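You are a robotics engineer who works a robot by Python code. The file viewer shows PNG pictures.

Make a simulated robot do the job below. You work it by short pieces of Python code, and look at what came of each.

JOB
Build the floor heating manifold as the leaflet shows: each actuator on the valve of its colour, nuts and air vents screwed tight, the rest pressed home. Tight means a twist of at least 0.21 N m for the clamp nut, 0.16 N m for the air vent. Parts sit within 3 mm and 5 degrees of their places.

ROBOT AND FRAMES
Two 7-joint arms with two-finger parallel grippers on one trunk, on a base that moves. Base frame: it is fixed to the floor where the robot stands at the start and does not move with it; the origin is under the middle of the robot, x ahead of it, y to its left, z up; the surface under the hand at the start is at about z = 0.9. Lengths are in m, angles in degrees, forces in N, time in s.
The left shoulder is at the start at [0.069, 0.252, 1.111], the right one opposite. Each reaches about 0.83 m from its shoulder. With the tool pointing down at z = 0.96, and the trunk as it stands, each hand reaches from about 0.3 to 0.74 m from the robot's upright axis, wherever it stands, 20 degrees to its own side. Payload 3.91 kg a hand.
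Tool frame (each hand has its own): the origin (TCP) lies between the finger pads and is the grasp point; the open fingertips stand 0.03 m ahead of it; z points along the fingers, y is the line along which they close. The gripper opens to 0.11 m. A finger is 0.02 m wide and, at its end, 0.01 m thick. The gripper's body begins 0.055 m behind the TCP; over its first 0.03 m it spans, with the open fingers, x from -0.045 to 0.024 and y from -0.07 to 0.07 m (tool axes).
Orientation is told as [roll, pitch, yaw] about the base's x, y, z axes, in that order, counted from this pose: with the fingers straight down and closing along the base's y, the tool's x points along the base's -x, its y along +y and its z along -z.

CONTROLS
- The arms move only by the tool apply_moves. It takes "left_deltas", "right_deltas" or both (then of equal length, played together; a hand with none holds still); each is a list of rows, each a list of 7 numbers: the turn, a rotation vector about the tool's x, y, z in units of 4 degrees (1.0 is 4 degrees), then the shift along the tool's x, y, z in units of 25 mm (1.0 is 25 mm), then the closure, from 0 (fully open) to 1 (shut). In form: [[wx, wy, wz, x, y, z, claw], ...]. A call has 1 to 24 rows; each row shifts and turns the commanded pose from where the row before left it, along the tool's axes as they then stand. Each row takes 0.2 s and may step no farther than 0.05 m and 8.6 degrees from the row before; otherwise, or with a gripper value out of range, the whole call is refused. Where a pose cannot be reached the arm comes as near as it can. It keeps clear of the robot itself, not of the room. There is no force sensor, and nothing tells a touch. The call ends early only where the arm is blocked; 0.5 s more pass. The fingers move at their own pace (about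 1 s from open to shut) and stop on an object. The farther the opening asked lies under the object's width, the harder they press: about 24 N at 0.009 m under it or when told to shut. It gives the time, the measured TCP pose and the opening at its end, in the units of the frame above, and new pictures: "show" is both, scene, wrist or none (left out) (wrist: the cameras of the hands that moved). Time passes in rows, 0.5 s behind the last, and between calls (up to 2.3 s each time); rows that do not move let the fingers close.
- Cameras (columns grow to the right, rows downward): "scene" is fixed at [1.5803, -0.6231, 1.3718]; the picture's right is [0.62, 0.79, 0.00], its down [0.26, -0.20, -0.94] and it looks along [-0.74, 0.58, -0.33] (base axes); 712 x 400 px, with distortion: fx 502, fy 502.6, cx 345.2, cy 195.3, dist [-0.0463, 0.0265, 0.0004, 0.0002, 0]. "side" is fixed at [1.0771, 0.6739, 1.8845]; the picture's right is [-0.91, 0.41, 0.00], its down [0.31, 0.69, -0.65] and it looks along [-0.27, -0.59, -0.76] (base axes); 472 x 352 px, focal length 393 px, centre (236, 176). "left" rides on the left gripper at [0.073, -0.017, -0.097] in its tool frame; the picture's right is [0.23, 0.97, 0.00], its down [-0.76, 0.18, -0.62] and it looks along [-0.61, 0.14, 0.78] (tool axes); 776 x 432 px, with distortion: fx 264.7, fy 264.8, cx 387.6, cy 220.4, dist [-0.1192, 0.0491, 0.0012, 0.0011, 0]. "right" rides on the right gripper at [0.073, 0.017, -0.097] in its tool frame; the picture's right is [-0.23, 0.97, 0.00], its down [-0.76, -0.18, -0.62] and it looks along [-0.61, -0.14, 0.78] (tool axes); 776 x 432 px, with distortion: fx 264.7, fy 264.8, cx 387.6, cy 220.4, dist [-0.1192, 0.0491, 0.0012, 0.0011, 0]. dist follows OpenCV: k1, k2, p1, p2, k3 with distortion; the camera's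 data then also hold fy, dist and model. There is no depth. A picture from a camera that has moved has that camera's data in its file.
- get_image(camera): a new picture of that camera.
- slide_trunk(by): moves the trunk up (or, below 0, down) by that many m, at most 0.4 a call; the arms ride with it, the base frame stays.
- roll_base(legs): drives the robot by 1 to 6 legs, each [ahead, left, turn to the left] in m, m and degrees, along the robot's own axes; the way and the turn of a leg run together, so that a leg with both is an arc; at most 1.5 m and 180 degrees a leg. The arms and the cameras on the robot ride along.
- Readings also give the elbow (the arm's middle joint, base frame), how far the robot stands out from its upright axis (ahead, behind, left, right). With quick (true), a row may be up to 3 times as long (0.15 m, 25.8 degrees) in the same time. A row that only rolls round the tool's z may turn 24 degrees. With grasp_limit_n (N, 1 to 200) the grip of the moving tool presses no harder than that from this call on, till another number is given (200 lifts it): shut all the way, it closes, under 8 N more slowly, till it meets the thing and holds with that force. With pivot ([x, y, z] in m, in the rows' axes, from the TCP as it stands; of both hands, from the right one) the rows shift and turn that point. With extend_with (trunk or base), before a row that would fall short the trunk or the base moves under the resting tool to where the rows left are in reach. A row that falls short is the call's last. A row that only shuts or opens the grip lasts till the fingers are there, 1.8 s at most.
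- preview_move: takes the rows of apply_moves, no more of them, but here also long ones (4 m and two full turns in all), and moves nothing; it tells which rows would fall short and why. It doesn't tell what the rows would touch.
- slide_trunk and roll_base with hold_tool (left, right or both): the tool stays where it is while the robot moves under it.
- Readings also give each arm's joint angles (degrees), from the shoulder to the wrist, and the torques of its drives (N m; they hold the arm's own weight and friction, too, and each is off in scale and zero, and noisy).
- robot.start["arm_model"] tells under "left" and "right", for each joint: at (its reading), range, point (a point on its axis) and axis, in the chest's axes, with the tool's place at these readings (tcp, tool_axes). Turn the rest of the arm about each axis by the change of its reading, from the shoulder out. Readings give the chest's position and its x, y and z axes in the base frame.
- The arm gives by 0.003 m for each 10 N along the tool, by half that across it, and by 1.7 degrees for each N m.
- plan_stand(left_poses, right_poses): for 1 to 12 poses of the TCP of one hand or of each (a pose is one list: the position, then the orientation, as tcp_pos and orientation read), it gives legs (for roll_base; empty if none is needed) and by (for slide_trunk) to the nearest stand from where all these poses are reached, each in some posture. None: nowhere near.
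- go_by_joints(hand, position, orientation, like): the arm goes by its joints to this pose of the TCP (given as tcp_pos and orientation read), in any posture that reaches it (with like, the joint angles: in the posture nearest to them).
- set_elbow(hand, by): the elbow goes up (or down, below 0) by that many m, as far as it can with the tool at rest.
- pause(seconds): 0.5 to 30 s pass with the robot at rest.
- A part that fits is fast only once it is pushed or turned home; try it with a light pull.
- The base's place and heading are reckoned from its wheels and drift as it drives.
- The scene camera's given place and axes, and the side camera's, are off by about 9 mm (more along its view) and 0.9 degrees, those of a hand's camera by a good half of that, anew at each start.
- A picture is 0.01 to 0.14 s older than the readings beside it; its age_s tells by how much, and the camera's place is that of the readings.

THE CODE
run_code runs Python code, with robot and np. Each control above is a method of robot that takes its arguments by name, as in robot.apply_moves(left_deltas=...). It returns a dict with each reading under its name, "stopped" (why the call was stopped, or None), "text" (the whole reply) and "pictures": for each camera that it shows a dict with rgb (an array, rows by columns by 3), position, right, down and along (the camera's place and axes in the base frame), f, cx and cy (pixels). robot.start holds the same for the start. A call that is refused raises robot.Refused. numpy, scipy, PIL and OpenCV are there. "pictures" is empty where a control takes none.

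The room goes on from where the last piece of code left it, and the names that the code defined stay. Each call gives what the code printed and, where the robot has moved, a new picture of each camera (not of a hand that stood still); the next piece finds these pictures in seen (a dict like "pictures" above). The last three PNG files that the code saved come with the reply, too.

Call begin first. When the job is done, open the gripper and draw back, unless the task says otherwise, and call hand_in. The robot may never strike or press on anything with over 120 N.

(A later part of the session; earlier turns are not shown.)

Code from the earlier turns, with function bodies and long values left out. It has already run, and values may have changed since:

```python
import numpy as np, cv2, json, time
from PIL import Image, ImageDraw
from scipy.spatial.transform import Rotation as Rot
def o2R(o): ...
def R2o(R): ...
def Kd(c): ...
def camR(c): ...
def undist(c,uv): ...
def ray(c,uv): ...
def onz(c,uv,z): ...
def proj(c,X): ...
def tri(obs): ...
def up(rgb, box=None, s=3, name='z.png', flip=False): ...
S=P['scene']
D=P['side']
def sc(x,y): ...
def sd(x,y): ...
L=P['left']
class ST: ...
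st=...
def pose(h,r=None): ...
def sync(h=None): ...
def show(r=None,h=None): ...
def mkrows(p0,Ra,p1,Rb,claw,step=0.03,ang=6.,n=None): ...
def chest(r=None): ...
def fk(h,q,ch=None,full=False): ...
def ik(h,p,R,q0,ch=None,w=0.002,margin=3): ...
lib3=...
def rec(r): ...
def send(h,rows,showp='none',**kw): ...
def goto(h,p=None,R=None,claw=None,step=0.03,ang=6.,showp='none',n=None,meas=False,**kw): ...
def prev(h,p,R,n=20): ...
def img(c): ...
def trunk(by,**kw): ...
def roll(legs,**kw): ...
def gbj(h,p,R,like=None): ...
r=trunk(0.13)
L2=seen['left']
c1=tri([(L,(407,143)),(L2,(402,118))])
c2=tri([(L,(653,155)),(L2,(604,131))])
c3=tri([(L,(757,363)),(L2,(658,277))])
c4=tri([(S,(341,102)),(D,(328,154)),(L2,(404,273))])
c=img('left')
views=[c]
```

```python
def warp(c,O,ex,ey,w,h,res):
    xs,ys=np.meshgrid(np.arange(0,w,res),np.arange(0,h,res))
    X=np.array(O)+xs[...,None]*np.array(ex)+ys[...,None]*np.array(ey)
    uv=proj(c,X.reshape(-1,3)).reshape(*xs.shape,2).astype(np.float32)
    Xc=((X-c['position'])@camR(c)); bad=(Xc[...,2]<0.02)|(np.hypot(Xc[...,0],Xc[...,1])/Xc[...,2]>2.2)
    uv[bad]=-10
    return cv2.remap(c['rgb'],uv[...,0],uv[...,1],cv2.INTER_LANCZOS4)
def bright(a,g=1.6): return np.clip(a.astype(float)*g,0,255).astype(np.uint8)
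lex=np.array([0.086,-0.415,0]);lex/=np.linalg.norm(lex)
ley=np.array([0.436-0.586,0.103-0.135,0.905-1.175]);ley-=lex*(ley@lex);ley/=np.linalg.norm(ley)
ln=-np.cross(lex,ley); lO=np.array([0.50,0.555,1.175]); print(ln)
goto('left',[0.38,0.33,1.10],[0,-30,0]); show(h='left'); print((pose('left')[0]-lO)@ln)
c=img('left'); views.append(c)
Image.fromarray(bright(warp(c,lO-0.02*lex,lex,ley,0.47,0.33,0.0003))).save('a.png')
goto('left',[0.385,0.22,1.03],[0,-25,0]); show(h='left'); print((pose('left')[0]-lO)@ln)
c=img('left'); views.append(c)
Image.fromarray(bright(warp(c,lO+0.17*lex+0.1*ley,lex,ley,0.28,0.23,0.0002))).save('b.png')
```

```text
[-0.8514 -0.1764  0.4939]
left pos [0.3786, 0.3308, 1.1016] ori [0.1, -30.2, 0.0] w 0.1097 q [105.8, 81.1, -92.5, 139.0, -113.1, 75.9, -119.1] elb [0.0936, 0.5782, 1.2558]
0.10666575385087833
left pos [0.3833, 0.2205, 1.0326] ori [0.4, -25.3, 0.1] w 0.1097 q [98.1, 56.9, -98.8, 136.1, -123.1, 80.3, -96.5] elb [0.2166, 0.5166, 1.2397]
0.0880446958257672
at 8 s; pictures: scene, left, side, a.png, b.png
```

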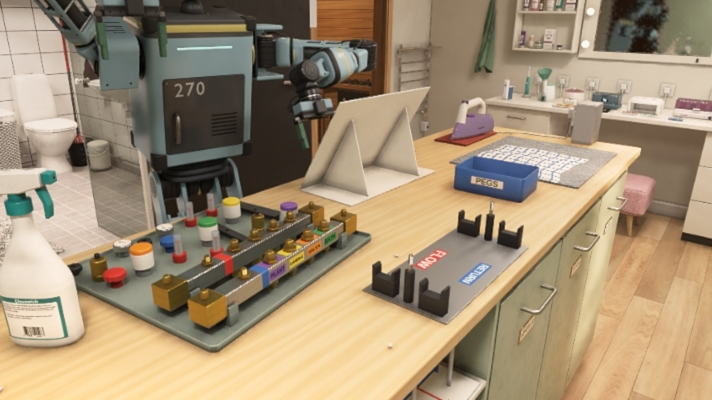

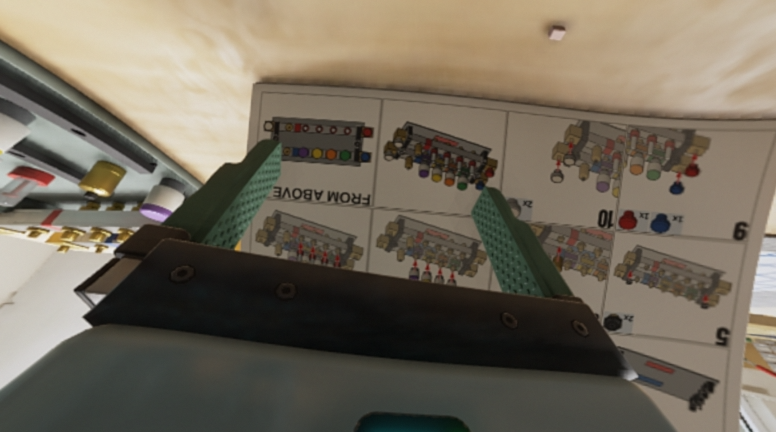

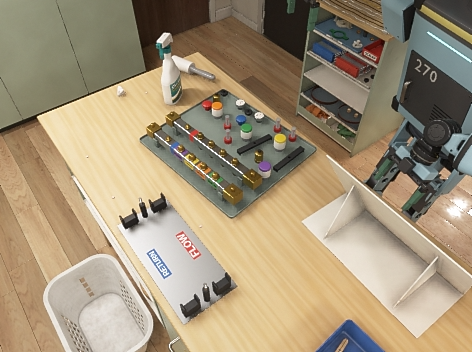

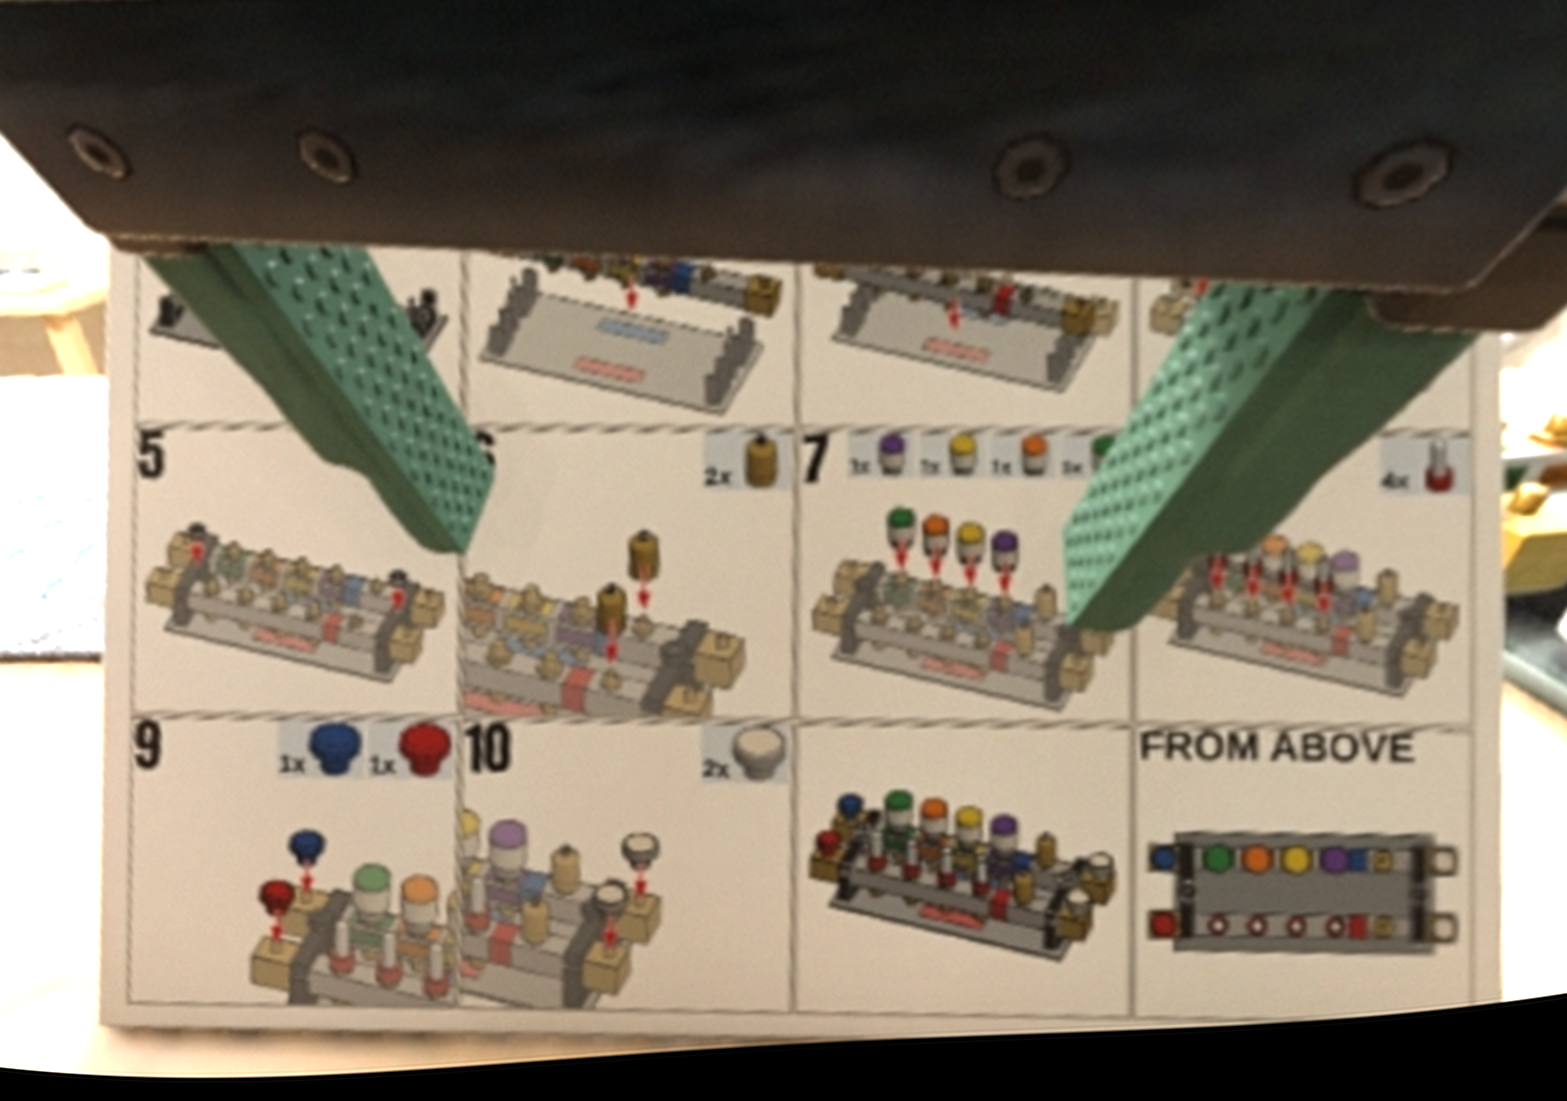

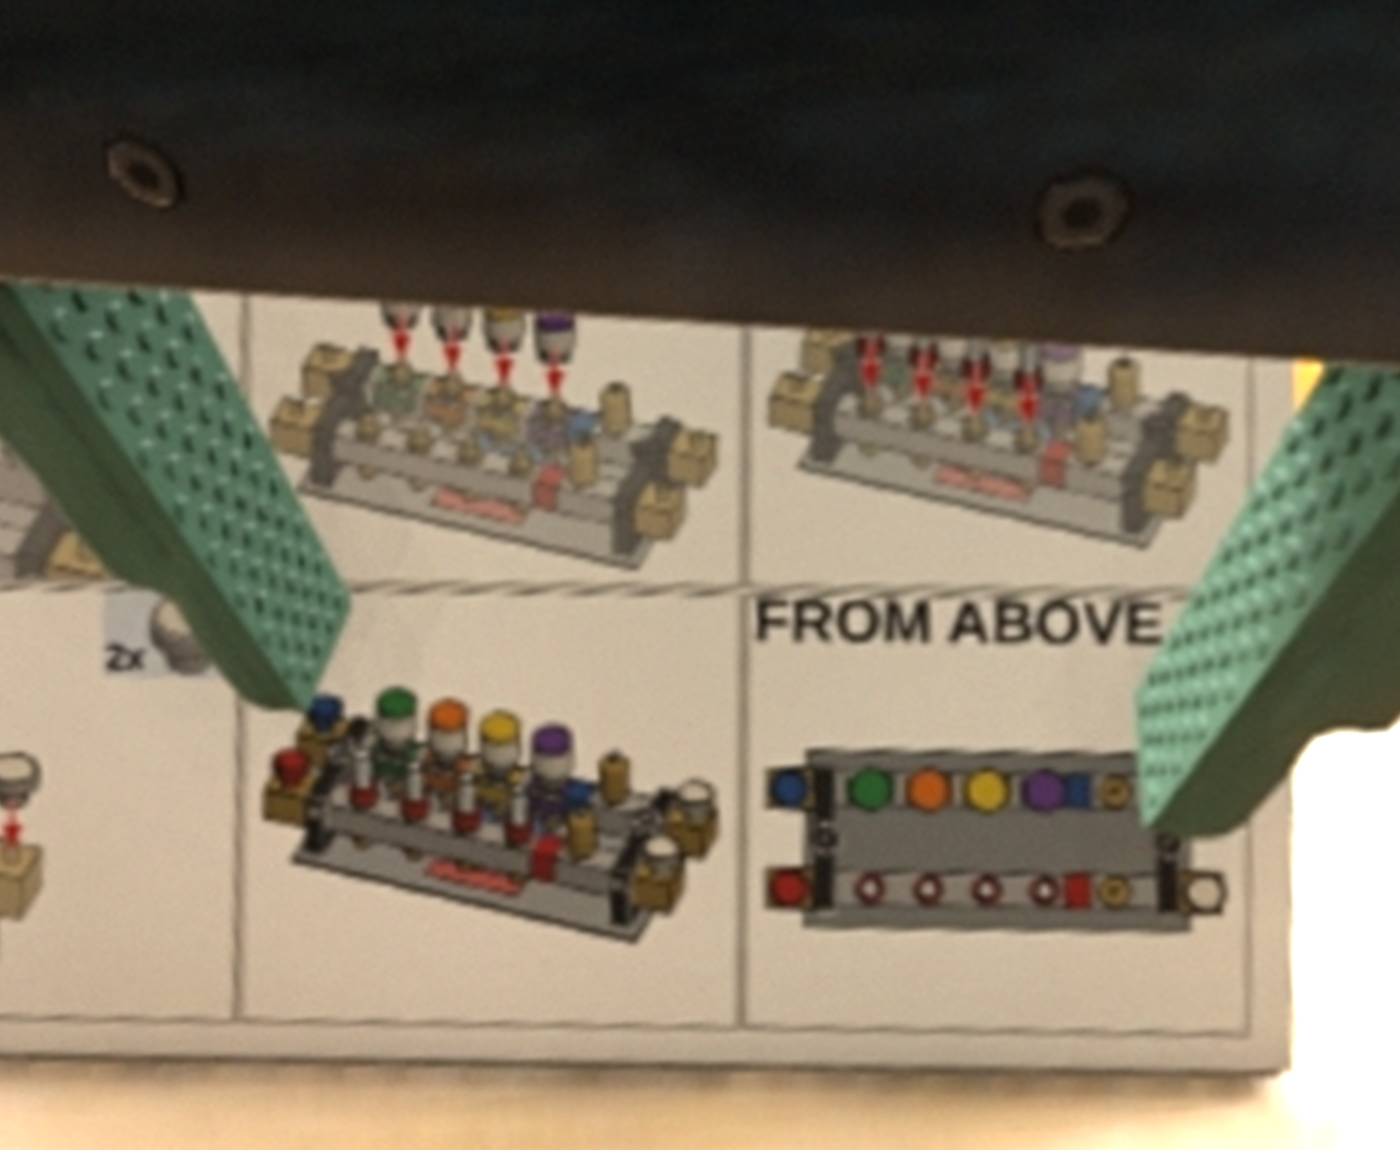

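```python
goto('left',[0.35,0.25,1.20],[0,-20,0]); show(h='left')
th=np.radians(13.5); U=np.array([np.cos(th),np.sin(th),0]); V=np.array([-np.sin(th),np.cos(th),0])
def uv2(p): return np.array([p[0]*U[0]+p[1]*U[1],p[0]*V[0]+p[1]*V[1]])
def W(u,v,z): return u*U+v*V+np.array([0,0,z])
for h in ['right','left']:
  for u,pit in [(0.8,0),(0.85,0),(0.9,0),(0.95,0),(1.0,0),(1.05,0),(0.95,-20),(1.0,-20),(1.05,-20),(1.05,-40)]:
    p=W(u,-0.14,1.0)
    a=robot.plan_stand(**{h+'_poses':[list(map(float,p))+[0,pit,13.5]]})
    print(h,u,pit,a['legs'],a['by'], uv2(a['legs'][0]) if a['legs'] else '')
```

```text
left pos [0.3492, 0.2493, 1.2024] ori [-0.1, -20.0, 0.1] w 0.1097 q [118.0, 62.2, -82.7, 134.7, -86.3, 94.8, -107.3] elb [0.1859, 0.5328, 1.3149]
right 0.8 0 [[0.075, 0.0, 0.0], [0.0, 0.0, 60.0]] -0.1 [ 0.0729 -0.0175]
right 0.85 0 [[0.075, 0.075, 0.0], [0.0, 0.0, 60.0]] -0.1 [0.0904 0.0554]
right 0.9 0 [[0.075, 0.075, 0.0], [0.0, 0.0, 60.0]] -0.1 [0.0904 0.0554]
right 0.95 0 [[0.15, -0.225, 0.0], [0.0, 0.0, 90.0]] -0.1 [ 0.0933 -0.2538]
right 1.0 0 None None 
right 1.05 0 None None 
right 0.95 -20 [[0.075, 0.075, 0.0], [0.0, 0.0, 60.0]] -0.1 [0.0904 0.0554]
right 1.0 -20 [[0.15, -0.225, 0.0], [0.0, 0.0, 90.0]] -0.1 [ 0.0933 -0.2538]
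right 1.05 -20 None None 
right 1.05 -40 [[0.15, -0.225, 0.0], [0.0, 0.0, 90.0]] -0.1 [ 0.0933 -0.2538]
left 0.8 0 [[0.15, -0.225, 0.0], [0.0, 0.0, -30.0]] -0.1 [ 0.0933 -0.2538]
left 0.85 0 [[0.15, -0.225, 0.0], [0.0, 0.0, -60.0]] 0.0 [ 0.0933 -0.2538]
left 0.9 0 [[0.15, -0.225, 0.0], [0.0, 0.0, -60.0]] -0.1 [ 0.0933 -0.2538]
left 0.95 0 [[0.15, -0.225, 0.0], [0.0, 0.0, -60.0]] -0.1 [ 0.0933 -0.2538]
left 1.0 0 None None 
left 1.05 0 None None 
left 0.95 -20 [[0.15, -0.225, 0.0], [0.0, 0.0, -60.0]] -0.1 [ 0.0933 -0.2538]
left 1.0 -20 [[0.15, -0.225, 0.0], [0.0, 0.0, -60.0]] -0.1 [ 0.0933 -0.2538]
left 1.05 -20 None None 
left 1.05 -40 [[0.15, -0.225, 0.0], [0.0, 0.0, -60.0]] -0.1 [ 0.0933 -0.2538]
at 9 s; pictures: scene, left, side
```

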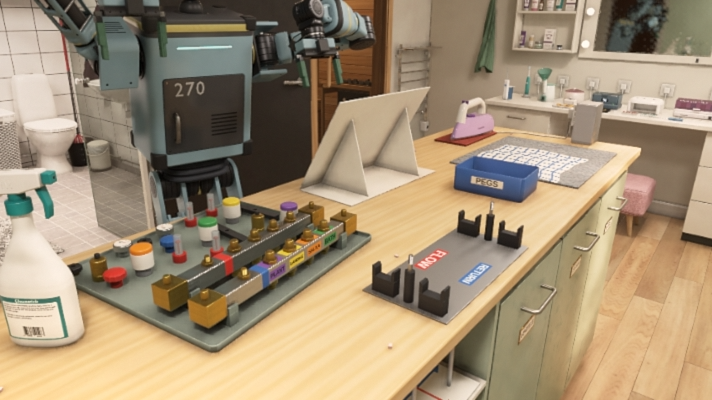

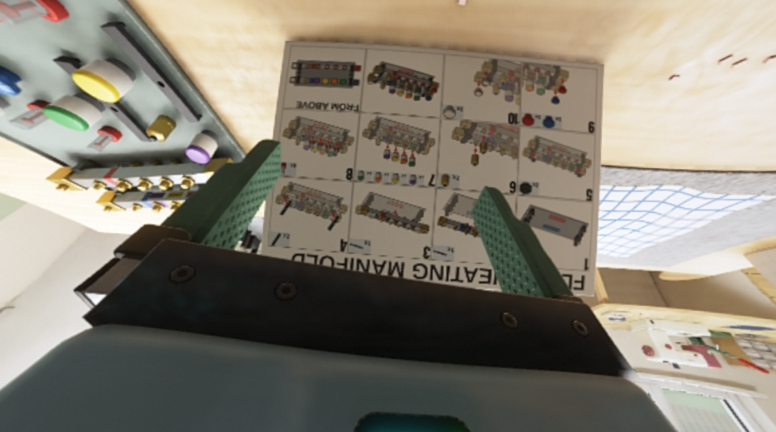

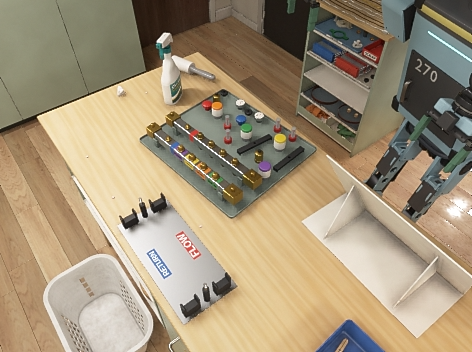

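```python
print(prev('right',[0.40,-0.30,1.55],[0,-35,0]))
print(prev('left',[0.40,0.30,1.55],[0,-35,0]))
goto('right',[0.40,-0.30,1.55],[0,-35,0]); show(h='right')
goto('left',[0.40,0.30,1.55],[0,-35,0]); show(h='left')
sv=[img('right'),img('left')]
up(sv[0]['rgb'],None,2,'a.png',flip=True);up(sv[1]['rgb'],None,2,'b.png',flip=True)
for y in (-60,-120): print(prev('right',[0.30,-0.40,1.55],[0,-30,y])); print(prev('left',[0.30,0.40,1.55],[0,-30,-y]))
```

```text
every row is in reach
every row is in reach
right pos [0.3968, -0.2993, 1.5518] ori [0.2, -35.3, -0.1] w 0.11 q [-0.1, 143.2, 52.6, 78.3, 125.1, -91.5, 30.3] elb [0.0764, -0.4327, 1.5263]
left pos [0.3959, 0.2988, 1.553] ori [0.4, -35.1, -0.3] w 0.1097 q [151.5, 41.9, -79.9, 78.2, -81.2, 113.8, -141.0] elb [0.1683, 0.4523, 1.4682]
every row is in reach
left hand would fall short: row 9, 10, 11, 12, 13, 14, 15, 16, 17, 18, 19, 20 (row 9: joint 1, 6 at its end (1 is at the shoulder); short by 0.006 m and 2.0 degrees; another posture of the arm reaches the last pose; with extend_with the robot looks for a place from which the rows are in reach)
right hand would fall short: row 10, 11, 12, 13, 14, 15, 16, 17, 18, 19, 20 (row 10: joint 2, 6 at its end (1 is at the shoulder); short by 0.006 m and 6.0 degrees; no clear posture reaches the last pose from here; it does with the base 0.071 m ahead and 0.071 to the left; it does with the tool turned by [9.0, -27.0, 11.0] degrees about the base axes; with extend_with the robot looks for a place from which the rows are in reach)
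left hand would fall short: row 7, 8, 9, 10, 11, 12, 13, 14, 15, 16, 17, 18, 19, 20 (row 7: joint 1, 6 at its end (1 is at the shoulder); short by 0.008 m and 5.0 degrees; no clear posture reaches the last pose from here; it does with the base 0.0 m ahead and -0.1 to the left; it does with the tool turned by [-9.0, -27.0, -11.0] degrees about the base axes; with extend_with the robot looks for a place from which the rows are in reach)
at 14 s; pictures: scene, right, left, side, a.png, b.png
```

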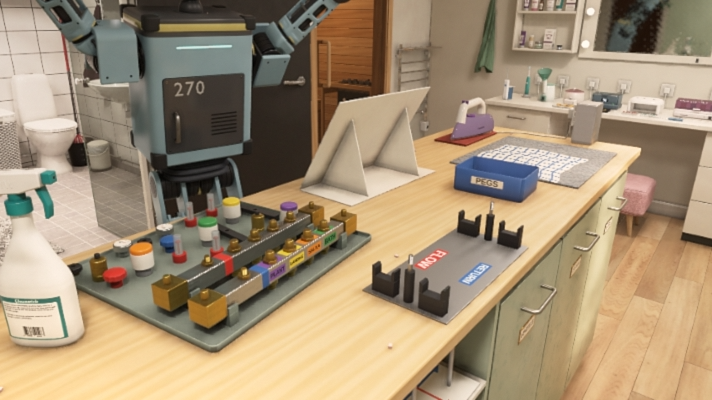

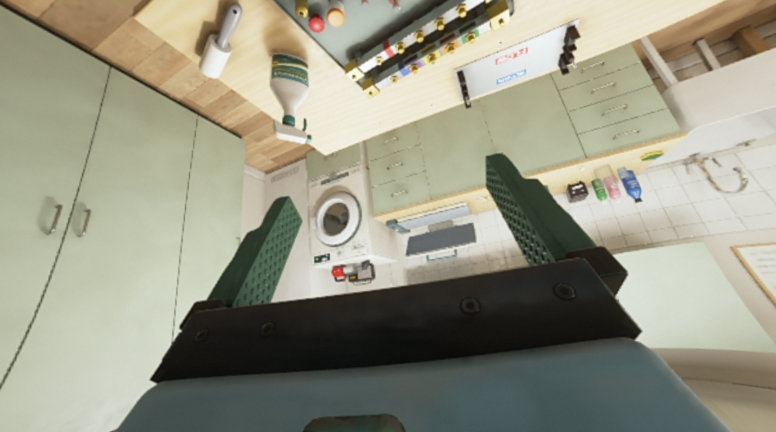

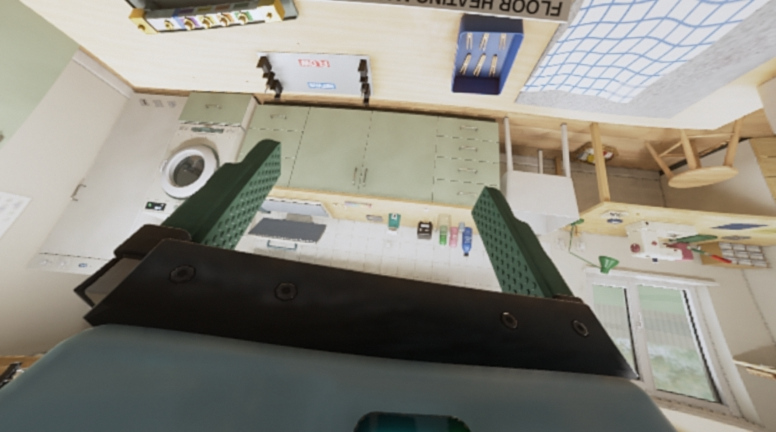

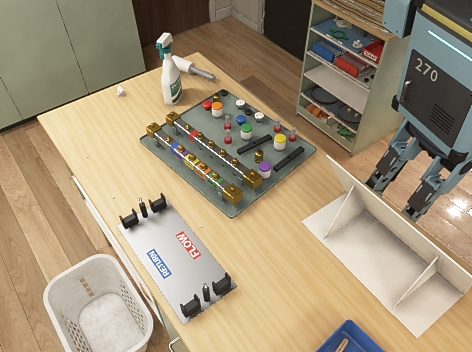

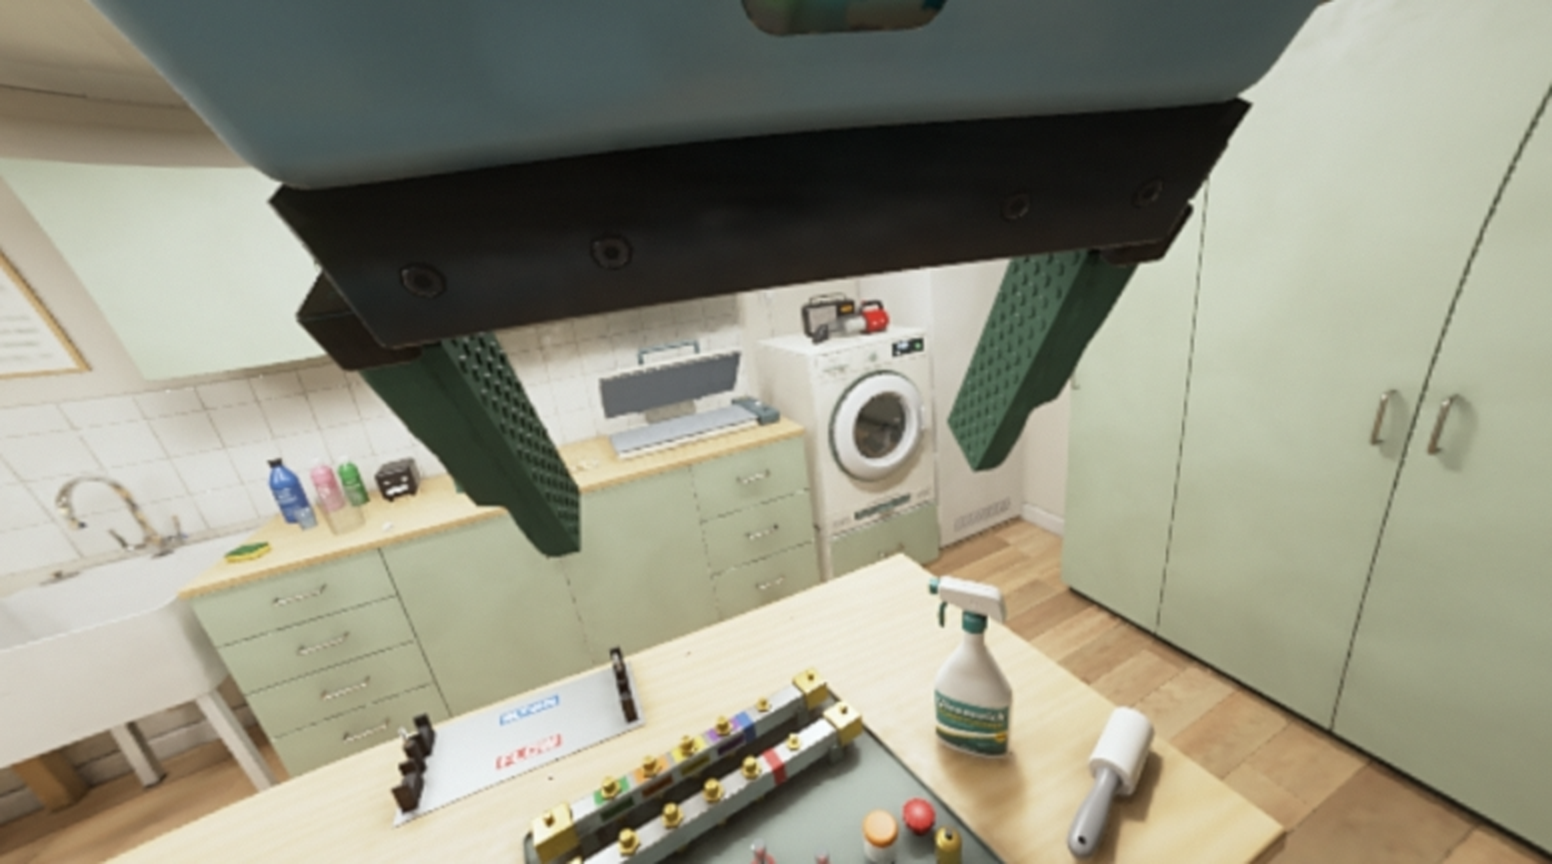

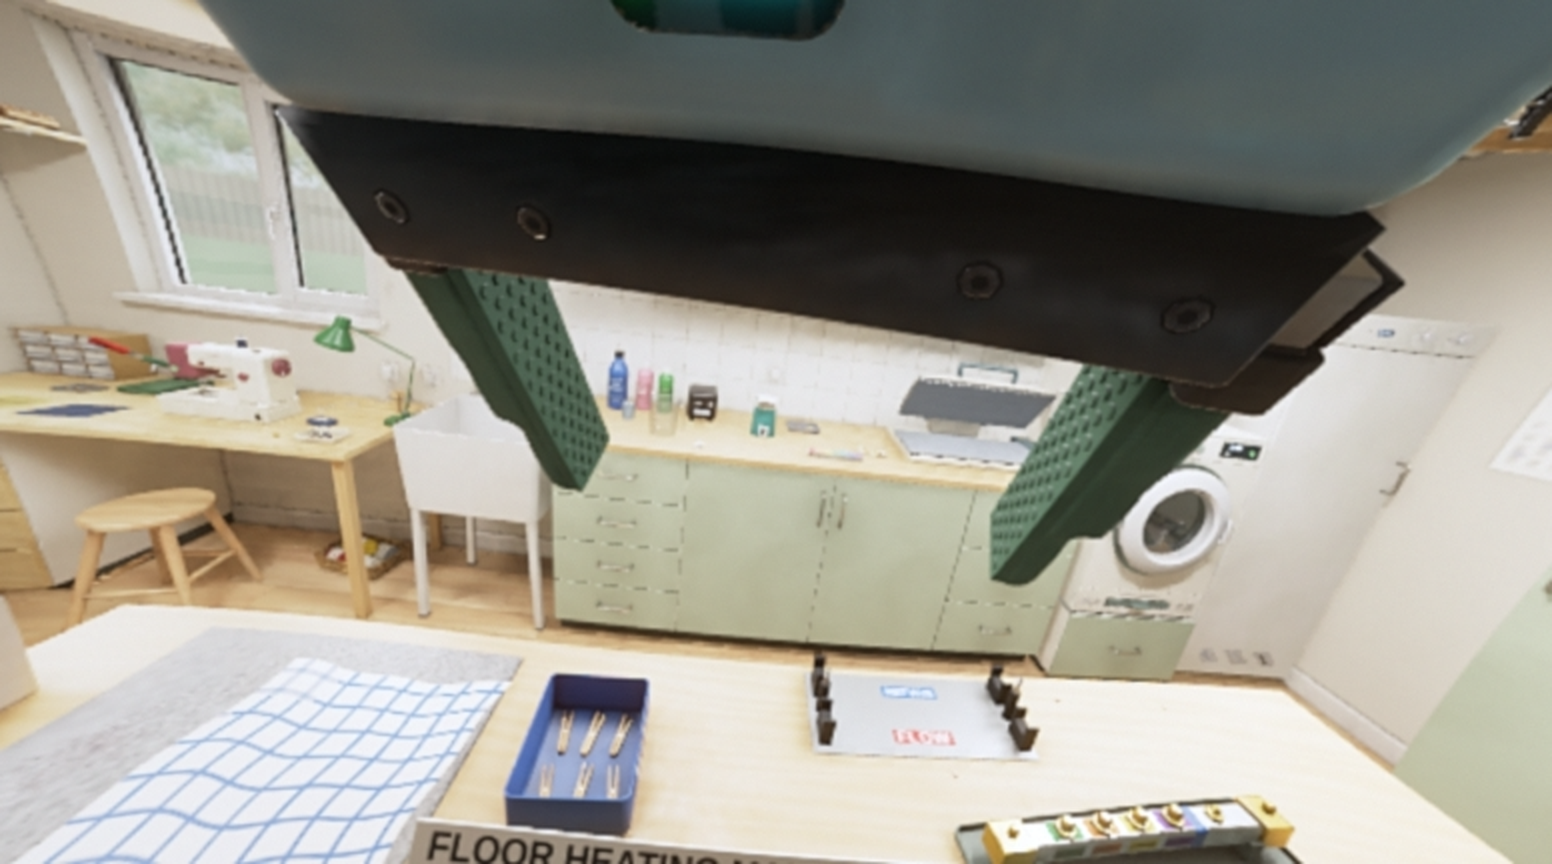

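```python
def fl(x,y,s=2,W_=776,H_=432): return (W_-1-(x/s-.25),H_-1-(y/s-.25))
for n,xy in dict(cab1=(560,625),cab2=(1030,660),wash=(1170,680),corner=(1290,675),sinkleg=(540,628),sinkleg2=(423,615),tableleg=(362,615),stool=(187,610),ward=(1400,780)).items(): print(n,uv2(onz(sv[1],fl(*xy),0)))
for n,xy in dict(ward1=(1068,588),ward2=(1550,870),corner=(1025,515),wash=(938,562)).items(): print(n,uv2(onz(sv[0],fl(*xy),0)))
for n,xy in dict(farR=(900,553),nearR=(1284,830),far2=(110,862)).items(): print(n,uv2(onz(sv[0],fl(*xy),.9)))
for n,xy in dict(farL=(122,604),farR=(1283,690),pegs1=(510,830),pegs2=(628,835)).items(): print(n,uv2(onz(sv[1],fl(*xy),.9)))
for uv in [(45,295),(110,257),(152,320),(70,350)]: print('basket',[uv2(onz(D,uv,z)) for z in (0.3,0.5,0.6)])
goto('left',[0.36,0.30,1.35],[0,0,0]); show(h='left')
goto('right',[0.45,-0.30,1.25],[0,0,10]); show(h='right')
trunk(-0.10); show()
```

```text
cab1 [2.2296 0.8578]
cab2 [ 2.1915 -1.2779]
wash [ 2.0858 -1.9407]
corner [ 2.1637 -2.663 ]
sinkleg [2.198  0.9332]
sinkleg2 [2.2023 1.4386]
tableleg [2.1645 1.6737]
stool [2.1243 2.3084]
ward [ 1.6775 -2.497 ]
ward1 [ 1.5646 -2.2242]
ward2 [ 0.3713 -2.1674]
corner [ 2.1664 -2.6204]
wash [ 2.1027 -1.9053]
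farR [ 1.1131 -0.9749]
nearR [ 0.374  -0.9629]
far2 [1.1256 0.3965]
farL [1.1253 1.2206]
farR [ 1.0872 -0.9717]
pegs1 [0.781  0.4279]
pegs2 [0.7829 0.2849]
basket [array([ 1.4148, -0.6418]), array([ 1.3882, -0.5098]), array([ 1.375 , -0.4438])]
basket [array([ 1.1178, -0.6393]), array([ 1.1288, -0.5077]), array([ 1.1343, -0.4418])]
basket [array([ 1.1106, -0.2735]), array([ 1.1225, -0.188 ]), array([ 1.1284, -0.1453])]
basket [array([ 1.4184, -0.3649]), array([ 1.3914, -0.2678]), array([ 1.3779, -0.2193])]
left pos [0.3571, 0.3026, 1.3521] ori [0.0, -0.3, -0.1] w 0.1097 q [143.6, 54.3, -96.1, 101.0, -57.6, 113.7, -127.8] elb [0.1683, 0.5078, 1.4032]
right pos [0.45, -0.2985, 1.2585] ori [0.5, -0.7, 10.3] w 0.11 q [-27.0, 137.5, 46.6, 94.2, 126.3, -85.9, 25.6] elb [0.182, -0.4597, 1.45]
left pos [0.3565, 0.3008, 1.2542] ori [0.0, -0.3, -0.1] w 0.1097 q [166.2, 58.0, -95.1, 108.3, -51.1, 115.4, -121.8] elb [0.195, 0.516, 1.2935]
right pos [0.4481, -0.2987, 1.1536] ori [0.2, -0.1, 9.8] w 0.11 q [-0.6, 134.4, 41.1, 104.9, 128.8, -84.8, 29.3] elb [0.1946, -0.4752, 1.3528]
base [0.0007, -0.0002, -0.0] trunk [-0.405, 0.109] chest [0.0435, -0.0002, 1.1507] out [0.5, 0.289, 0.588, 0.557]
at 21 s; pictures: scene, right, left, side
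```

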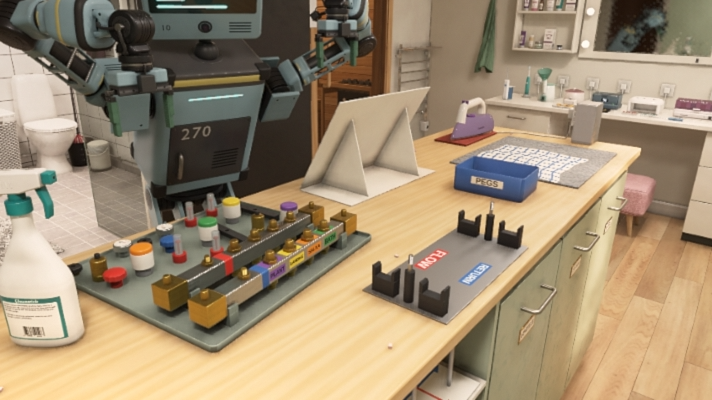

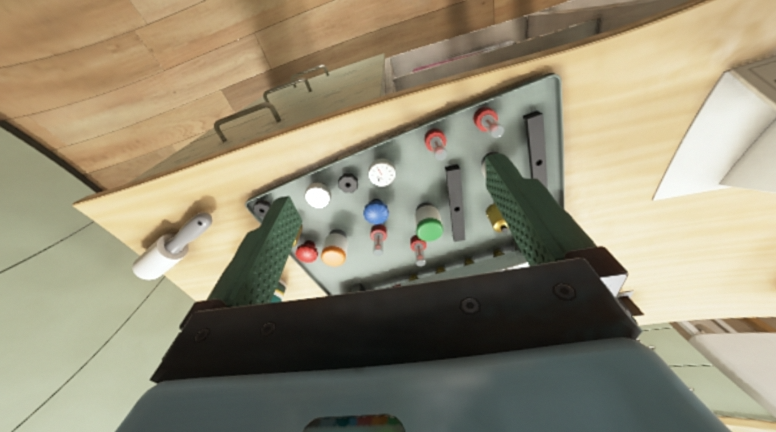

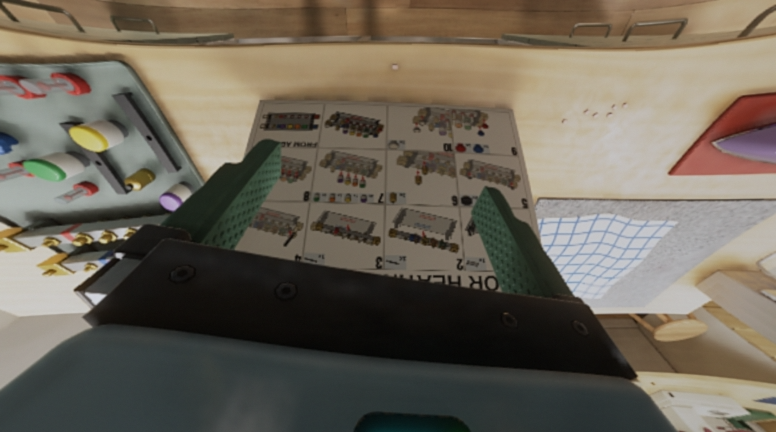

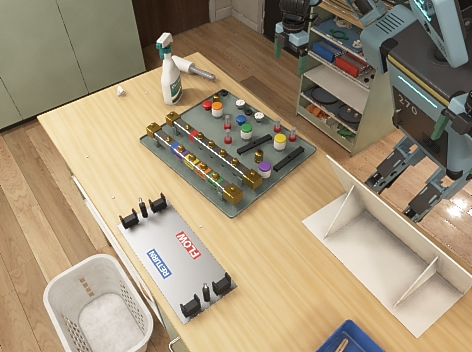

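```python
lib4=r'''
def settle(h,n=3,**kw):
    return send(h,[[0,0,0,0,0,0,st.claw[h]]]*n,**kw)
def go(h,p=None,R=None,claw=None,step=0.03,ang=6.,rest=3,n=None,check=True,**kw):
    p0,Ra=st.cmd[h]
    p=p0 if p is None else np.array(p,float)
    R=Ra if R is None else (o2R(R) if np.ndim(R)==1 else R)
    claw=st.claw[h] if claw is None else claw
    rows=mkrows(p0,Ra,p,R,claw,step,ang,n)
    if check:
        t=robot.preview_move(**{h+'_deltas':mkrows(p0,Ra,p,R,claw,n=min(24,len(rows)))})['text']
        if 'every row is in reach' not in t: raise RuntimeError(t)
    r=send(h,rows+[[0,0,0,0,0,0,claw]]*rest,**kw)
    if r.get('stopped'): sync(h)
    else: st.cmd[h]=(p,R)
    pm,Rm=pose(h)
    st.err=(pm-p,np.degrees(Rot.from_matrix(Rm@R.T).as_rotvec()))
    return r
def snap(h):
    r=robot.get_image(camera=h); c=r['pictures'][h]
    c['hand']=h; c['tcp']=pose(h); c['q']=st.r[h+'_joint angles']; c['w']=st.r[h+'_gripper_width']
    return c
def Rz(a): return Rot.from_euler('z',a,degrees=True).as_matrix()
def Ry(a): return Rot.from_euler('y',a,degrees=True).as_matrix()
def Rx(a): return Rot.from_euler('x',a,degrees=True).as_matrix()
'''
open('lib4.py','w').write(lib4); exec(lib4)
r=robot.get_image(camera='left'); print(r.keys(), r['text'])
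calL=[]
tg=[([0.38,0.33,1.17],[0,-20,0],0),([0.38,0.33,1.14],[0,-25,0],40),([0.38,0.33,1.12],[0,-30,0],75),([0.38,0.33,1.14],[0,-25,0],-35),([0.38,0.33,1.12],[0,-35,0],-70),
([0.36,0.42,1.12],[-25,-25,0],0),([0.40,0.24,1.12],[20,-30,0],0),([0.42,0.33,1.18],[0,-5,0],0),([0.36,0.33,1.09],[0,-50,0],0),([0.38,0.33,1.10],[0,-20,0],15),([0.34,0.36,1.2],[-10,-25,0],-15)]
for p,o,s in tg:
    try: go('left',p,o2R(o)@Rz(s))
    except RuntimeError as e: print('skip',p,o,s,str(e)[:150]); continue
    c=snap('left'); calL.append(c); pm,Rm=c['tcp']
    print(st.err[0]*1000,st.err[1],Rm.T@(c['position']-pm),c['q'])
ims=[cv2.resize(c['rgb'],(388,216)) for c in calL]
while len(ims)%3: ims.append(ims[0]*0)
Image.fromarray(np.vstack([np.hstack(ims[i:i+3]) for i in range(0,len(ims),3)])).save('a.png')
```

```text
dict_keys(['stopped', 'text', 'taken', 'pictures']) taken
[0.4 1.9 1.2] [-0.1881  0.0998  0.0318] [ 0.0723 -0.0178 -0.0975] [153.2, 73.6, -87.3, 127.5, -74.2, 102.0, -124.2]
[ 1.3  1.  -1.2] [-0.0665  0.0472  0.0672] [ 0.0715 -0.0176 -0.0969] [147.1, 77.9, -85.1, 134.6, -81.6, 96.7, -162.8]
skip [0.38, 0.33, 1.12] [0, -30, 0] 75 left hand would fall short: row 3, 4, 5, 6 (row 3: joint 7 at its end (1 is at the shoulder); short by 0.003 m and 6.0 degrees; another posture of the
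[ 0.3  1.6 -0.9] [-0.0044 -0.1875 -0.0332] [ 0.0731 -0.0184 -0.0978] [151.9, 78.2, -89.7, 134.9, -81.1, 95.8, -87.8]
[ 1.3 -0.1 -2.7] [-0.0843 -0.2367  0.0516] [ 0.0728 -0.0168 -0.098 ] [147.8, 84.1, -89.0, 143.5, -92.4, 88.7, -50.5]
[-0.5  0.8 -1.3] [ 0.001 -0.3    0.4  ] [ 0.0719 -0.0179 -0.0959] [144.4, 101.6, -88.0, 122.7, -64.7, 85.1, -158.6]
[0.4 1.5 1. ] [-0.1727 -0.2003  0.0997] [ 0.0744 -0.0174 -0.0953] [148.3, 49.0, -93.6, 137.1, -91.7, 107.5, -91.8]
[ 0.3  1.7 -0.1] [-0.1991 -0.1002  0.0824] [ 0.0714 -0.0171 -0.0963] [148.0, 63.1, -87.5, 109.7, -68.7, 110.0, -129.0]
skip [0.36, 0.33, 1.09] [0, -50, 0] 0 left hand would fall short: row 6, 7, 8 (row 6: joint 4 at its end (1 is at the shoulder); short by 0.008 m and 3.0 degrees; the last pose is in reach
[ 0.1 -0.3 -0.3] [-0.0402 -0.2058  0.2214] [ 0.0721 -0.0171 -0.0964] [141.2, 78.6, -86.1, 135.9, -83.2, 95.2, -137.1]
[ 0.2 -0.1  0. ] [-0.0573 -0.0574  0.1657] [ 0.0742 -0.0183 -0.0978] [149.6, 85.0, -73.5, 128.5, -66.4, 101.2, -116.6]
at 41 s; pictures: scene, left, side, a.png
```

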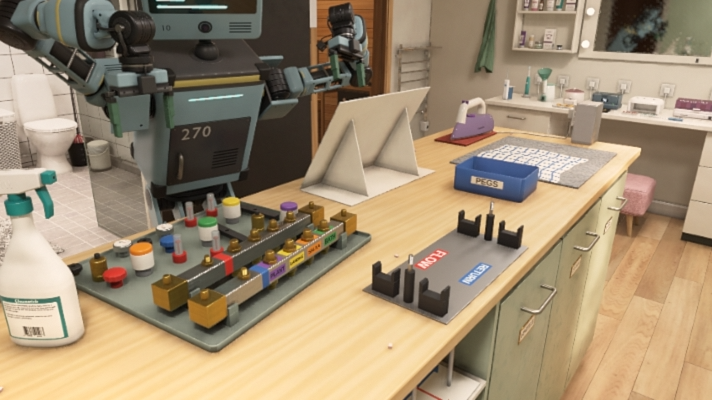

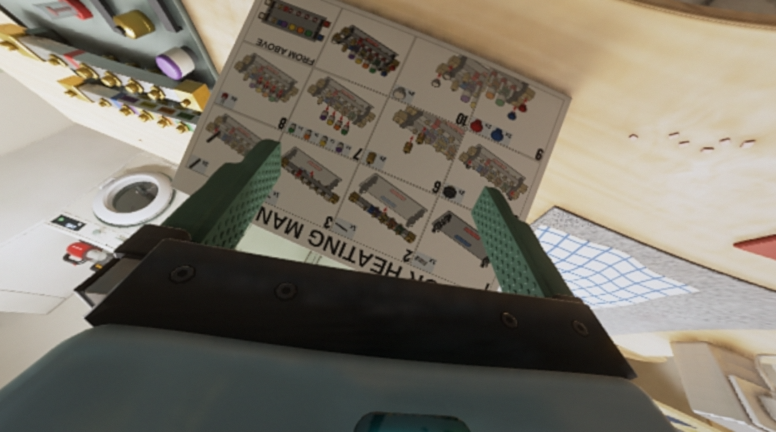

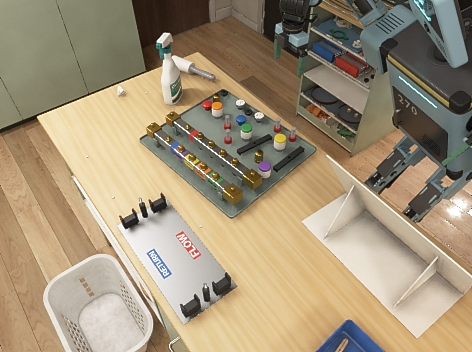

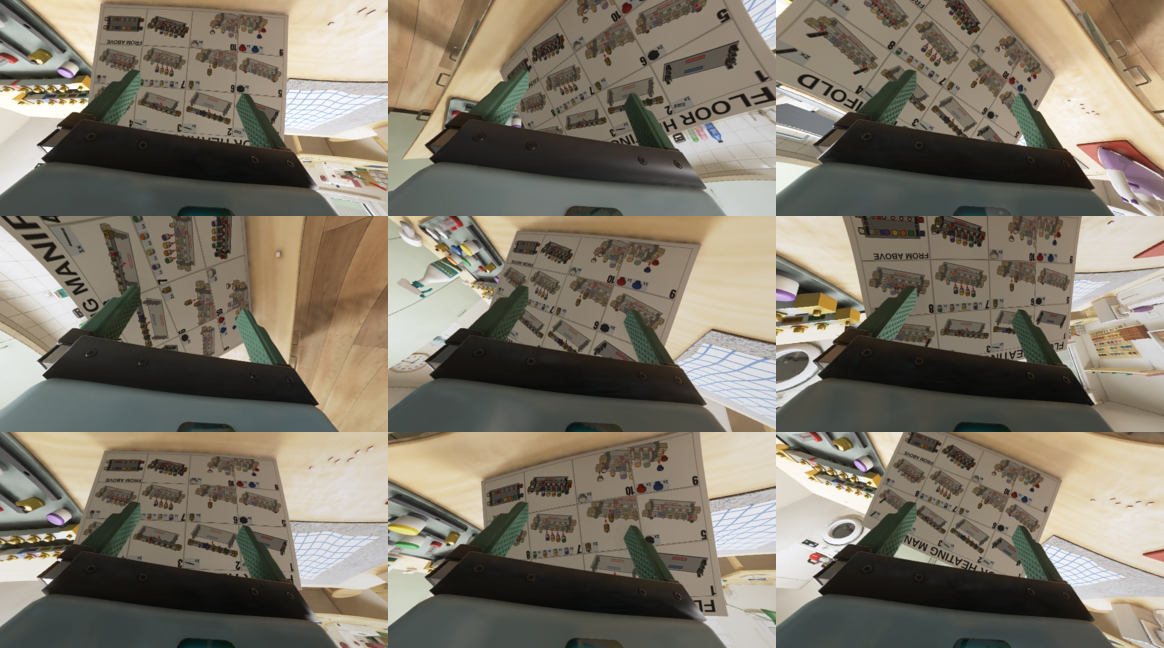

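```python
for i in range(3):
    r=rec(robot.pause(seconds=0.5)); c=img('left'); print(r['left_tcp_pos'],r['left_orientation'],c['position'],c['along'],r['left_joint angles'],r['left_joint torques'],fk('left',r['left_joint angles'])[0])
lib5=r'''
def handmask(h):
    m=np.full((432,776),255,np.uint8)
    if h=='left':
        poly=[(0,432),(0,385),(70,325),(70,285),(115,240),(150,220),(215,160),(265,133),(288,137),(288,180),(250,245),(490,285),(465,215),(478,180),(505,182),(520,205),(545,215),(580,290),(645,365),(720,432)]
    else:
        poly=[(100,432),(140,380),(175,325),(190,295),(215,280),(275,190),(298,192),(308,225),(280,298),(520,258),(478,180),(482,148),(510,148),(525,175),(555,185),(600,243),(632,270),(650,335),(700,385),(735,432)]
    cv2.fillPoly(m,[np.array(poly,np.int32)],0); return m
def match_plane(cams,O,ex,ey,w,hh,res=0.0005,half=16,sr=24,nmax=250,thr=0.85):
    G=[];M=[]
    for c in cams:
        g=cv2.cvtColor(warp(c,O,ex,ey,w,hh,res),cv2.COLOR_RGB2GRAY).astype(np.float32)
        G.append(cv2.GaussianBlur(g,(0,0),1.2))
        cm=dict(c); mm=handmask(c['hand']); mm[:3]=0;mm[-3:]=0;mm[:,:3]=0;mm[:,-3:]=0; cm['rgb']=mm
        M.append(cv2.erode((warp(cm,O,ex,ey,w,hh,res)>200).astype(np.uint8),np.ones((2*half+5,2*half+5),np.uint8),borderValue=0)>0)
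    tracks=[];used=np.zeros(G[0].shape,np.uint8)
    for i in np.argsort([-m.sum() for m in M])[:3]:
        pts=cv2.goodFeaturesToTrack(G[i],nmax,0.03,14,mask=(M[i]&(used==0)).astype(np.uint8),blockSize=13)
        if pts is None: continue
        for x,y in pts.reshape(-1,2).astype(int):
            T=G[i][y-half:y+half+1,x-half:x+half+1]; ob={i:(x,y)}
            for j in range(len(cams)):
                if j==i: continue
                x0,y0=max(0,x-half-sr),max(0,y-half-sr)
                Sg=G[j][y0:y+half+sr+1,x0:x+half+sr+1]
                m=cv2.matchTemplate(Sg,T,cv2.TM_CCOEFF_NORMED); _,mx,_,(a,b)=cv2.minMaxLoc(m)
                if mx<thr or a in(0,m.shape[1]-1) or b in(0,m.shape[0]-1) or not M[j][y0+half+b,x0+half+a]: continue
                g=np.array([m[b,a+1]-m[b,a-1],m[b+1,a]-m[b-1,a]])/2
                H=np.array([[m[b,a+1]+m[b,a-1]-2*mx,(m[b+1,a+1]+m[b-1,a-1]-m[b+1,a-1]-m[b-1,a+1])/4],[0,m[b+1,a]+m[b-1,a]-2*mx]]);H[1,0]=H[0,1]
                if np.linalg.det(H)<1e-7: continue
                d=-np.linalg.solve(H,g)
                if abs(d).max()>1: continue
                ob[j]=(x0+half+a+d[0],y0+half+b+d[1])
            if len(ob)>=3:
                cv2.circle(used,(int(x),int(y)),12,1,-1)
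                tracks.append(({j:proj(cams[j],O+ex*p[0]*res+ey*p[1]*res) for j,p in ob.items()},np.array([x*res,y*res])))
    return tracks
def corr(c,x):
    d=dict(c);R=camR(c); R2=R@Rot.from_rotvec(x[3:6]).as_matrix()
    d['position']=np.array(c['position'])+R@x[:3]; d['right'],d['down'],d['along']=R2.T; return d
def ba_plane(cams,tracks,O,ex,ey,sp=0.0007,sr=0.12,intr=False):
    from scipy.sparse import lil_matrix
    n=len(cams);m=len(tracks);nn=np.cross(ex,ey)
    idx=[[k for k,t in enumerate(tracks) if j in t[0]] for j in range(n)]
    ob=[np.array([tracks[k][0][j] for k in idx[j]]).reshape(-1,2) for j in range(n)]
    x0=np.r_[np.zeros(12+6*n),np.array([t[1] for t in tracks]).ravel()*1000]
    sc=np.r_[[1e-3]*3,[np.radians(.1)]*3]
    def cam(x,j):
        c=corr(corr(cams[j],x[12+6*j:18+6*j]*sc),x[:6]*sc)
        if intr: c['f']+=x[9];c['fy']+=x[9];c['cx']+=x[10];c['cy']+=x[11]
        return c
    def pts(x):
        q=x[12+6*n:].reshape(-1,2)/1000
        return O+q[:,:1]*ex+q[:,1:]*ey+((x[6]+x[7]*(q[:,0]-.2)*10+x[8]*(q[:,1]-.15)*10)/1000)[:,None]*nn
    def f(x):
        X=pts(x);r=[]
        for j in range(n):
            e=(proj(cam(x,j),X[idx[j]])-ob[j]).ravel()/0.3
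            r.append(np.sign(e)*np.sqrt(np.log1p(e*e))*0.6)
        r.append((x[12:12+6*n].reshape(n,6)*sc/np.r_[[sp]*3,[np.radians(sr)]*3]).ravel()); r.append(x[:6]/8); r.append(x[9:12]/3)
        return np.concatenate(r)
    N=len(f(x0));J=lil_matrix((N,len(x0)),dtype=int);k=0
    for j in range(n):
        for t in idx[j]:
            J[k:k+2,:12]=1;J[k:k+2,12+6*j:18+6*j]=1;J[k:k+2,12+6*n+2*t:14+6*n+2*t]=1;k+=2
    for i in range(6*n): J[k,12+i]=1;k+=1
    J[k:,:12]=1
    from scipy.optimize._numdiff import approx_derivative,group_columns
    J=J.tocsr();grp=group_columns(J);x=x0.copy();lam=1e-3;r=f(x)
    for it in range(60):
        A=approx_derivative(f,x,method='2-point',abs_step=1e-4,sparsity=(J,grp)).tocsr(); H=(A.T@A).toarray(); g=A.T@r
        for _ in range(8):
            dx=-np.linalg.solve(H+lam*np.eye(len(x)),g); r2=f(x+dx)
            if r2@r2<r@r: break
            lam*=10
        done=r@r-r2@r2<1e-2
        x=x+dx;r=r2;lam=max(lam/10,1e-6)
        if done: break
    X=pts(x);e=np.concatenate([np.linalg.norm(proj(cam(x,j),X[idx[j]])-ob[j],axis=1) for j in range(n)])
    cov=np.linalg.inv(H+1e-9*np.eye(len(x)))
    print('it',it,'obs',[len(i) for i in idx],'med px',np.median(e),'mount',x[:6],'+-',np.sqrt(np.diag(cov))[:6],'plane',x[6:9],'intr',x[9:12])
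    return x[:6]*sc,[cam(x,j) for j in range(n)],x[12:12+6*n].reshape(n,6),X,x
'''
open('lib5.py','w').write(lib5); exec(lib5)
for v in views: v['hand']='left'
camsL=calL+views
t0=time.time()
tr=match_plane(camsL,lO,lex,ley,0.42,0.31); print(len(tr))
mL,cc,dv,X,xx=ba_plane(camsL,tr,lO,lex,ley); print(dv, time.time()-t0)
```

```text
[0.3402, 0.3599, 1.1999] [-16.4, -21.6, 16.1] [0.2361 0.3403 1.2645] [ 0.8455  0.1536 -0.5113] [149.6, 85.0, -73.5, 128.6, -66.4, 101.2, -116.6] [5.62, -6.83, 3.94, -2.71, -0.19, -0.37, -0.2] [0.3388 0.359  1.1991]
[0.3402, 0.3599, 1.1998] [-16.4, -21.6, 16.1] [0.2362 0.3403 1.2645] [ 0.8455  0.1536 -0.5115] [149.6, 85.0, -73.5, 128.5, -66.4, 101.2, -116.6] [5.41, -6.91, 4.27, -2.14, -0.17, -0.36, -0.12] [0.3391 0.3593 1.1994]
[0.3402, 0.3599, 1.1998] [-16.4, -21.6, 16.1] [0.2362 0.3403 1.2645] [ 0.8455  0.1536 -0.5115] [149.6, 85.0, -73.5, 128.5, -66.4, 101.2, -116.6] [5.85, -6.91, 3.9, -2.24, -0.19, -0.43, -0.19] [0.3391 0.3593 1.1994]
474
it 12 obs [431, 284, 281, 253, 352, 364, 415, 301, 434, 241, 344, 239] med px 0.06775738301033461 mount [ 1.6113  1.86    1.61   -1.2241  3.5646 -2.0485] +- [0.5227 0.765  1.2452 0.7927 1.0266 1.1325] plane [ 2.5568 -0.764  -0.7001] intr [0. 0. 0.]
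[[ 0.3482  0.106  -0.3176  0.1799  0.0087  0.757 ]
 [ 0.2607 -0.12   -0.9646 -0.2749  0.4661 -0.5209]
 [ 0.8041 -0.3144 -0.0625 -0.6805 -0.3088  0.4665]
 [ 0.2872  0.0947 -0.1439 -0.6064  0.3381 -0.4446]
 [ 1.0657  0.2591 -0.1095  1.664   0.0194  0.7183]
 [ 0.0764  0.4094  0.2885 -0.1863 -0.8078  0.6347]
 [-0.3063 -0.3634 -1.0094 -0.8435  0.0148  0.3788]
 [-0.4262 -0.371  -0.7653  0.597  -0.6978 -0.1984]
 [ 0.1148  0.0594  1.0998 -0.3468  0.6002 -0.4683]
 [-1.1697 -0.3732  0.5798  0.1398  0.5169 -1.2125]
 [-0.2832 -0.3712  0.8093  0.4437 -0.1916  0.2743]
 [-0.7586  1.003   0.6088 -0.1134  0.1222 -0.4309]] 8.169885635375977
at 42 s; pictures: scene, side
```

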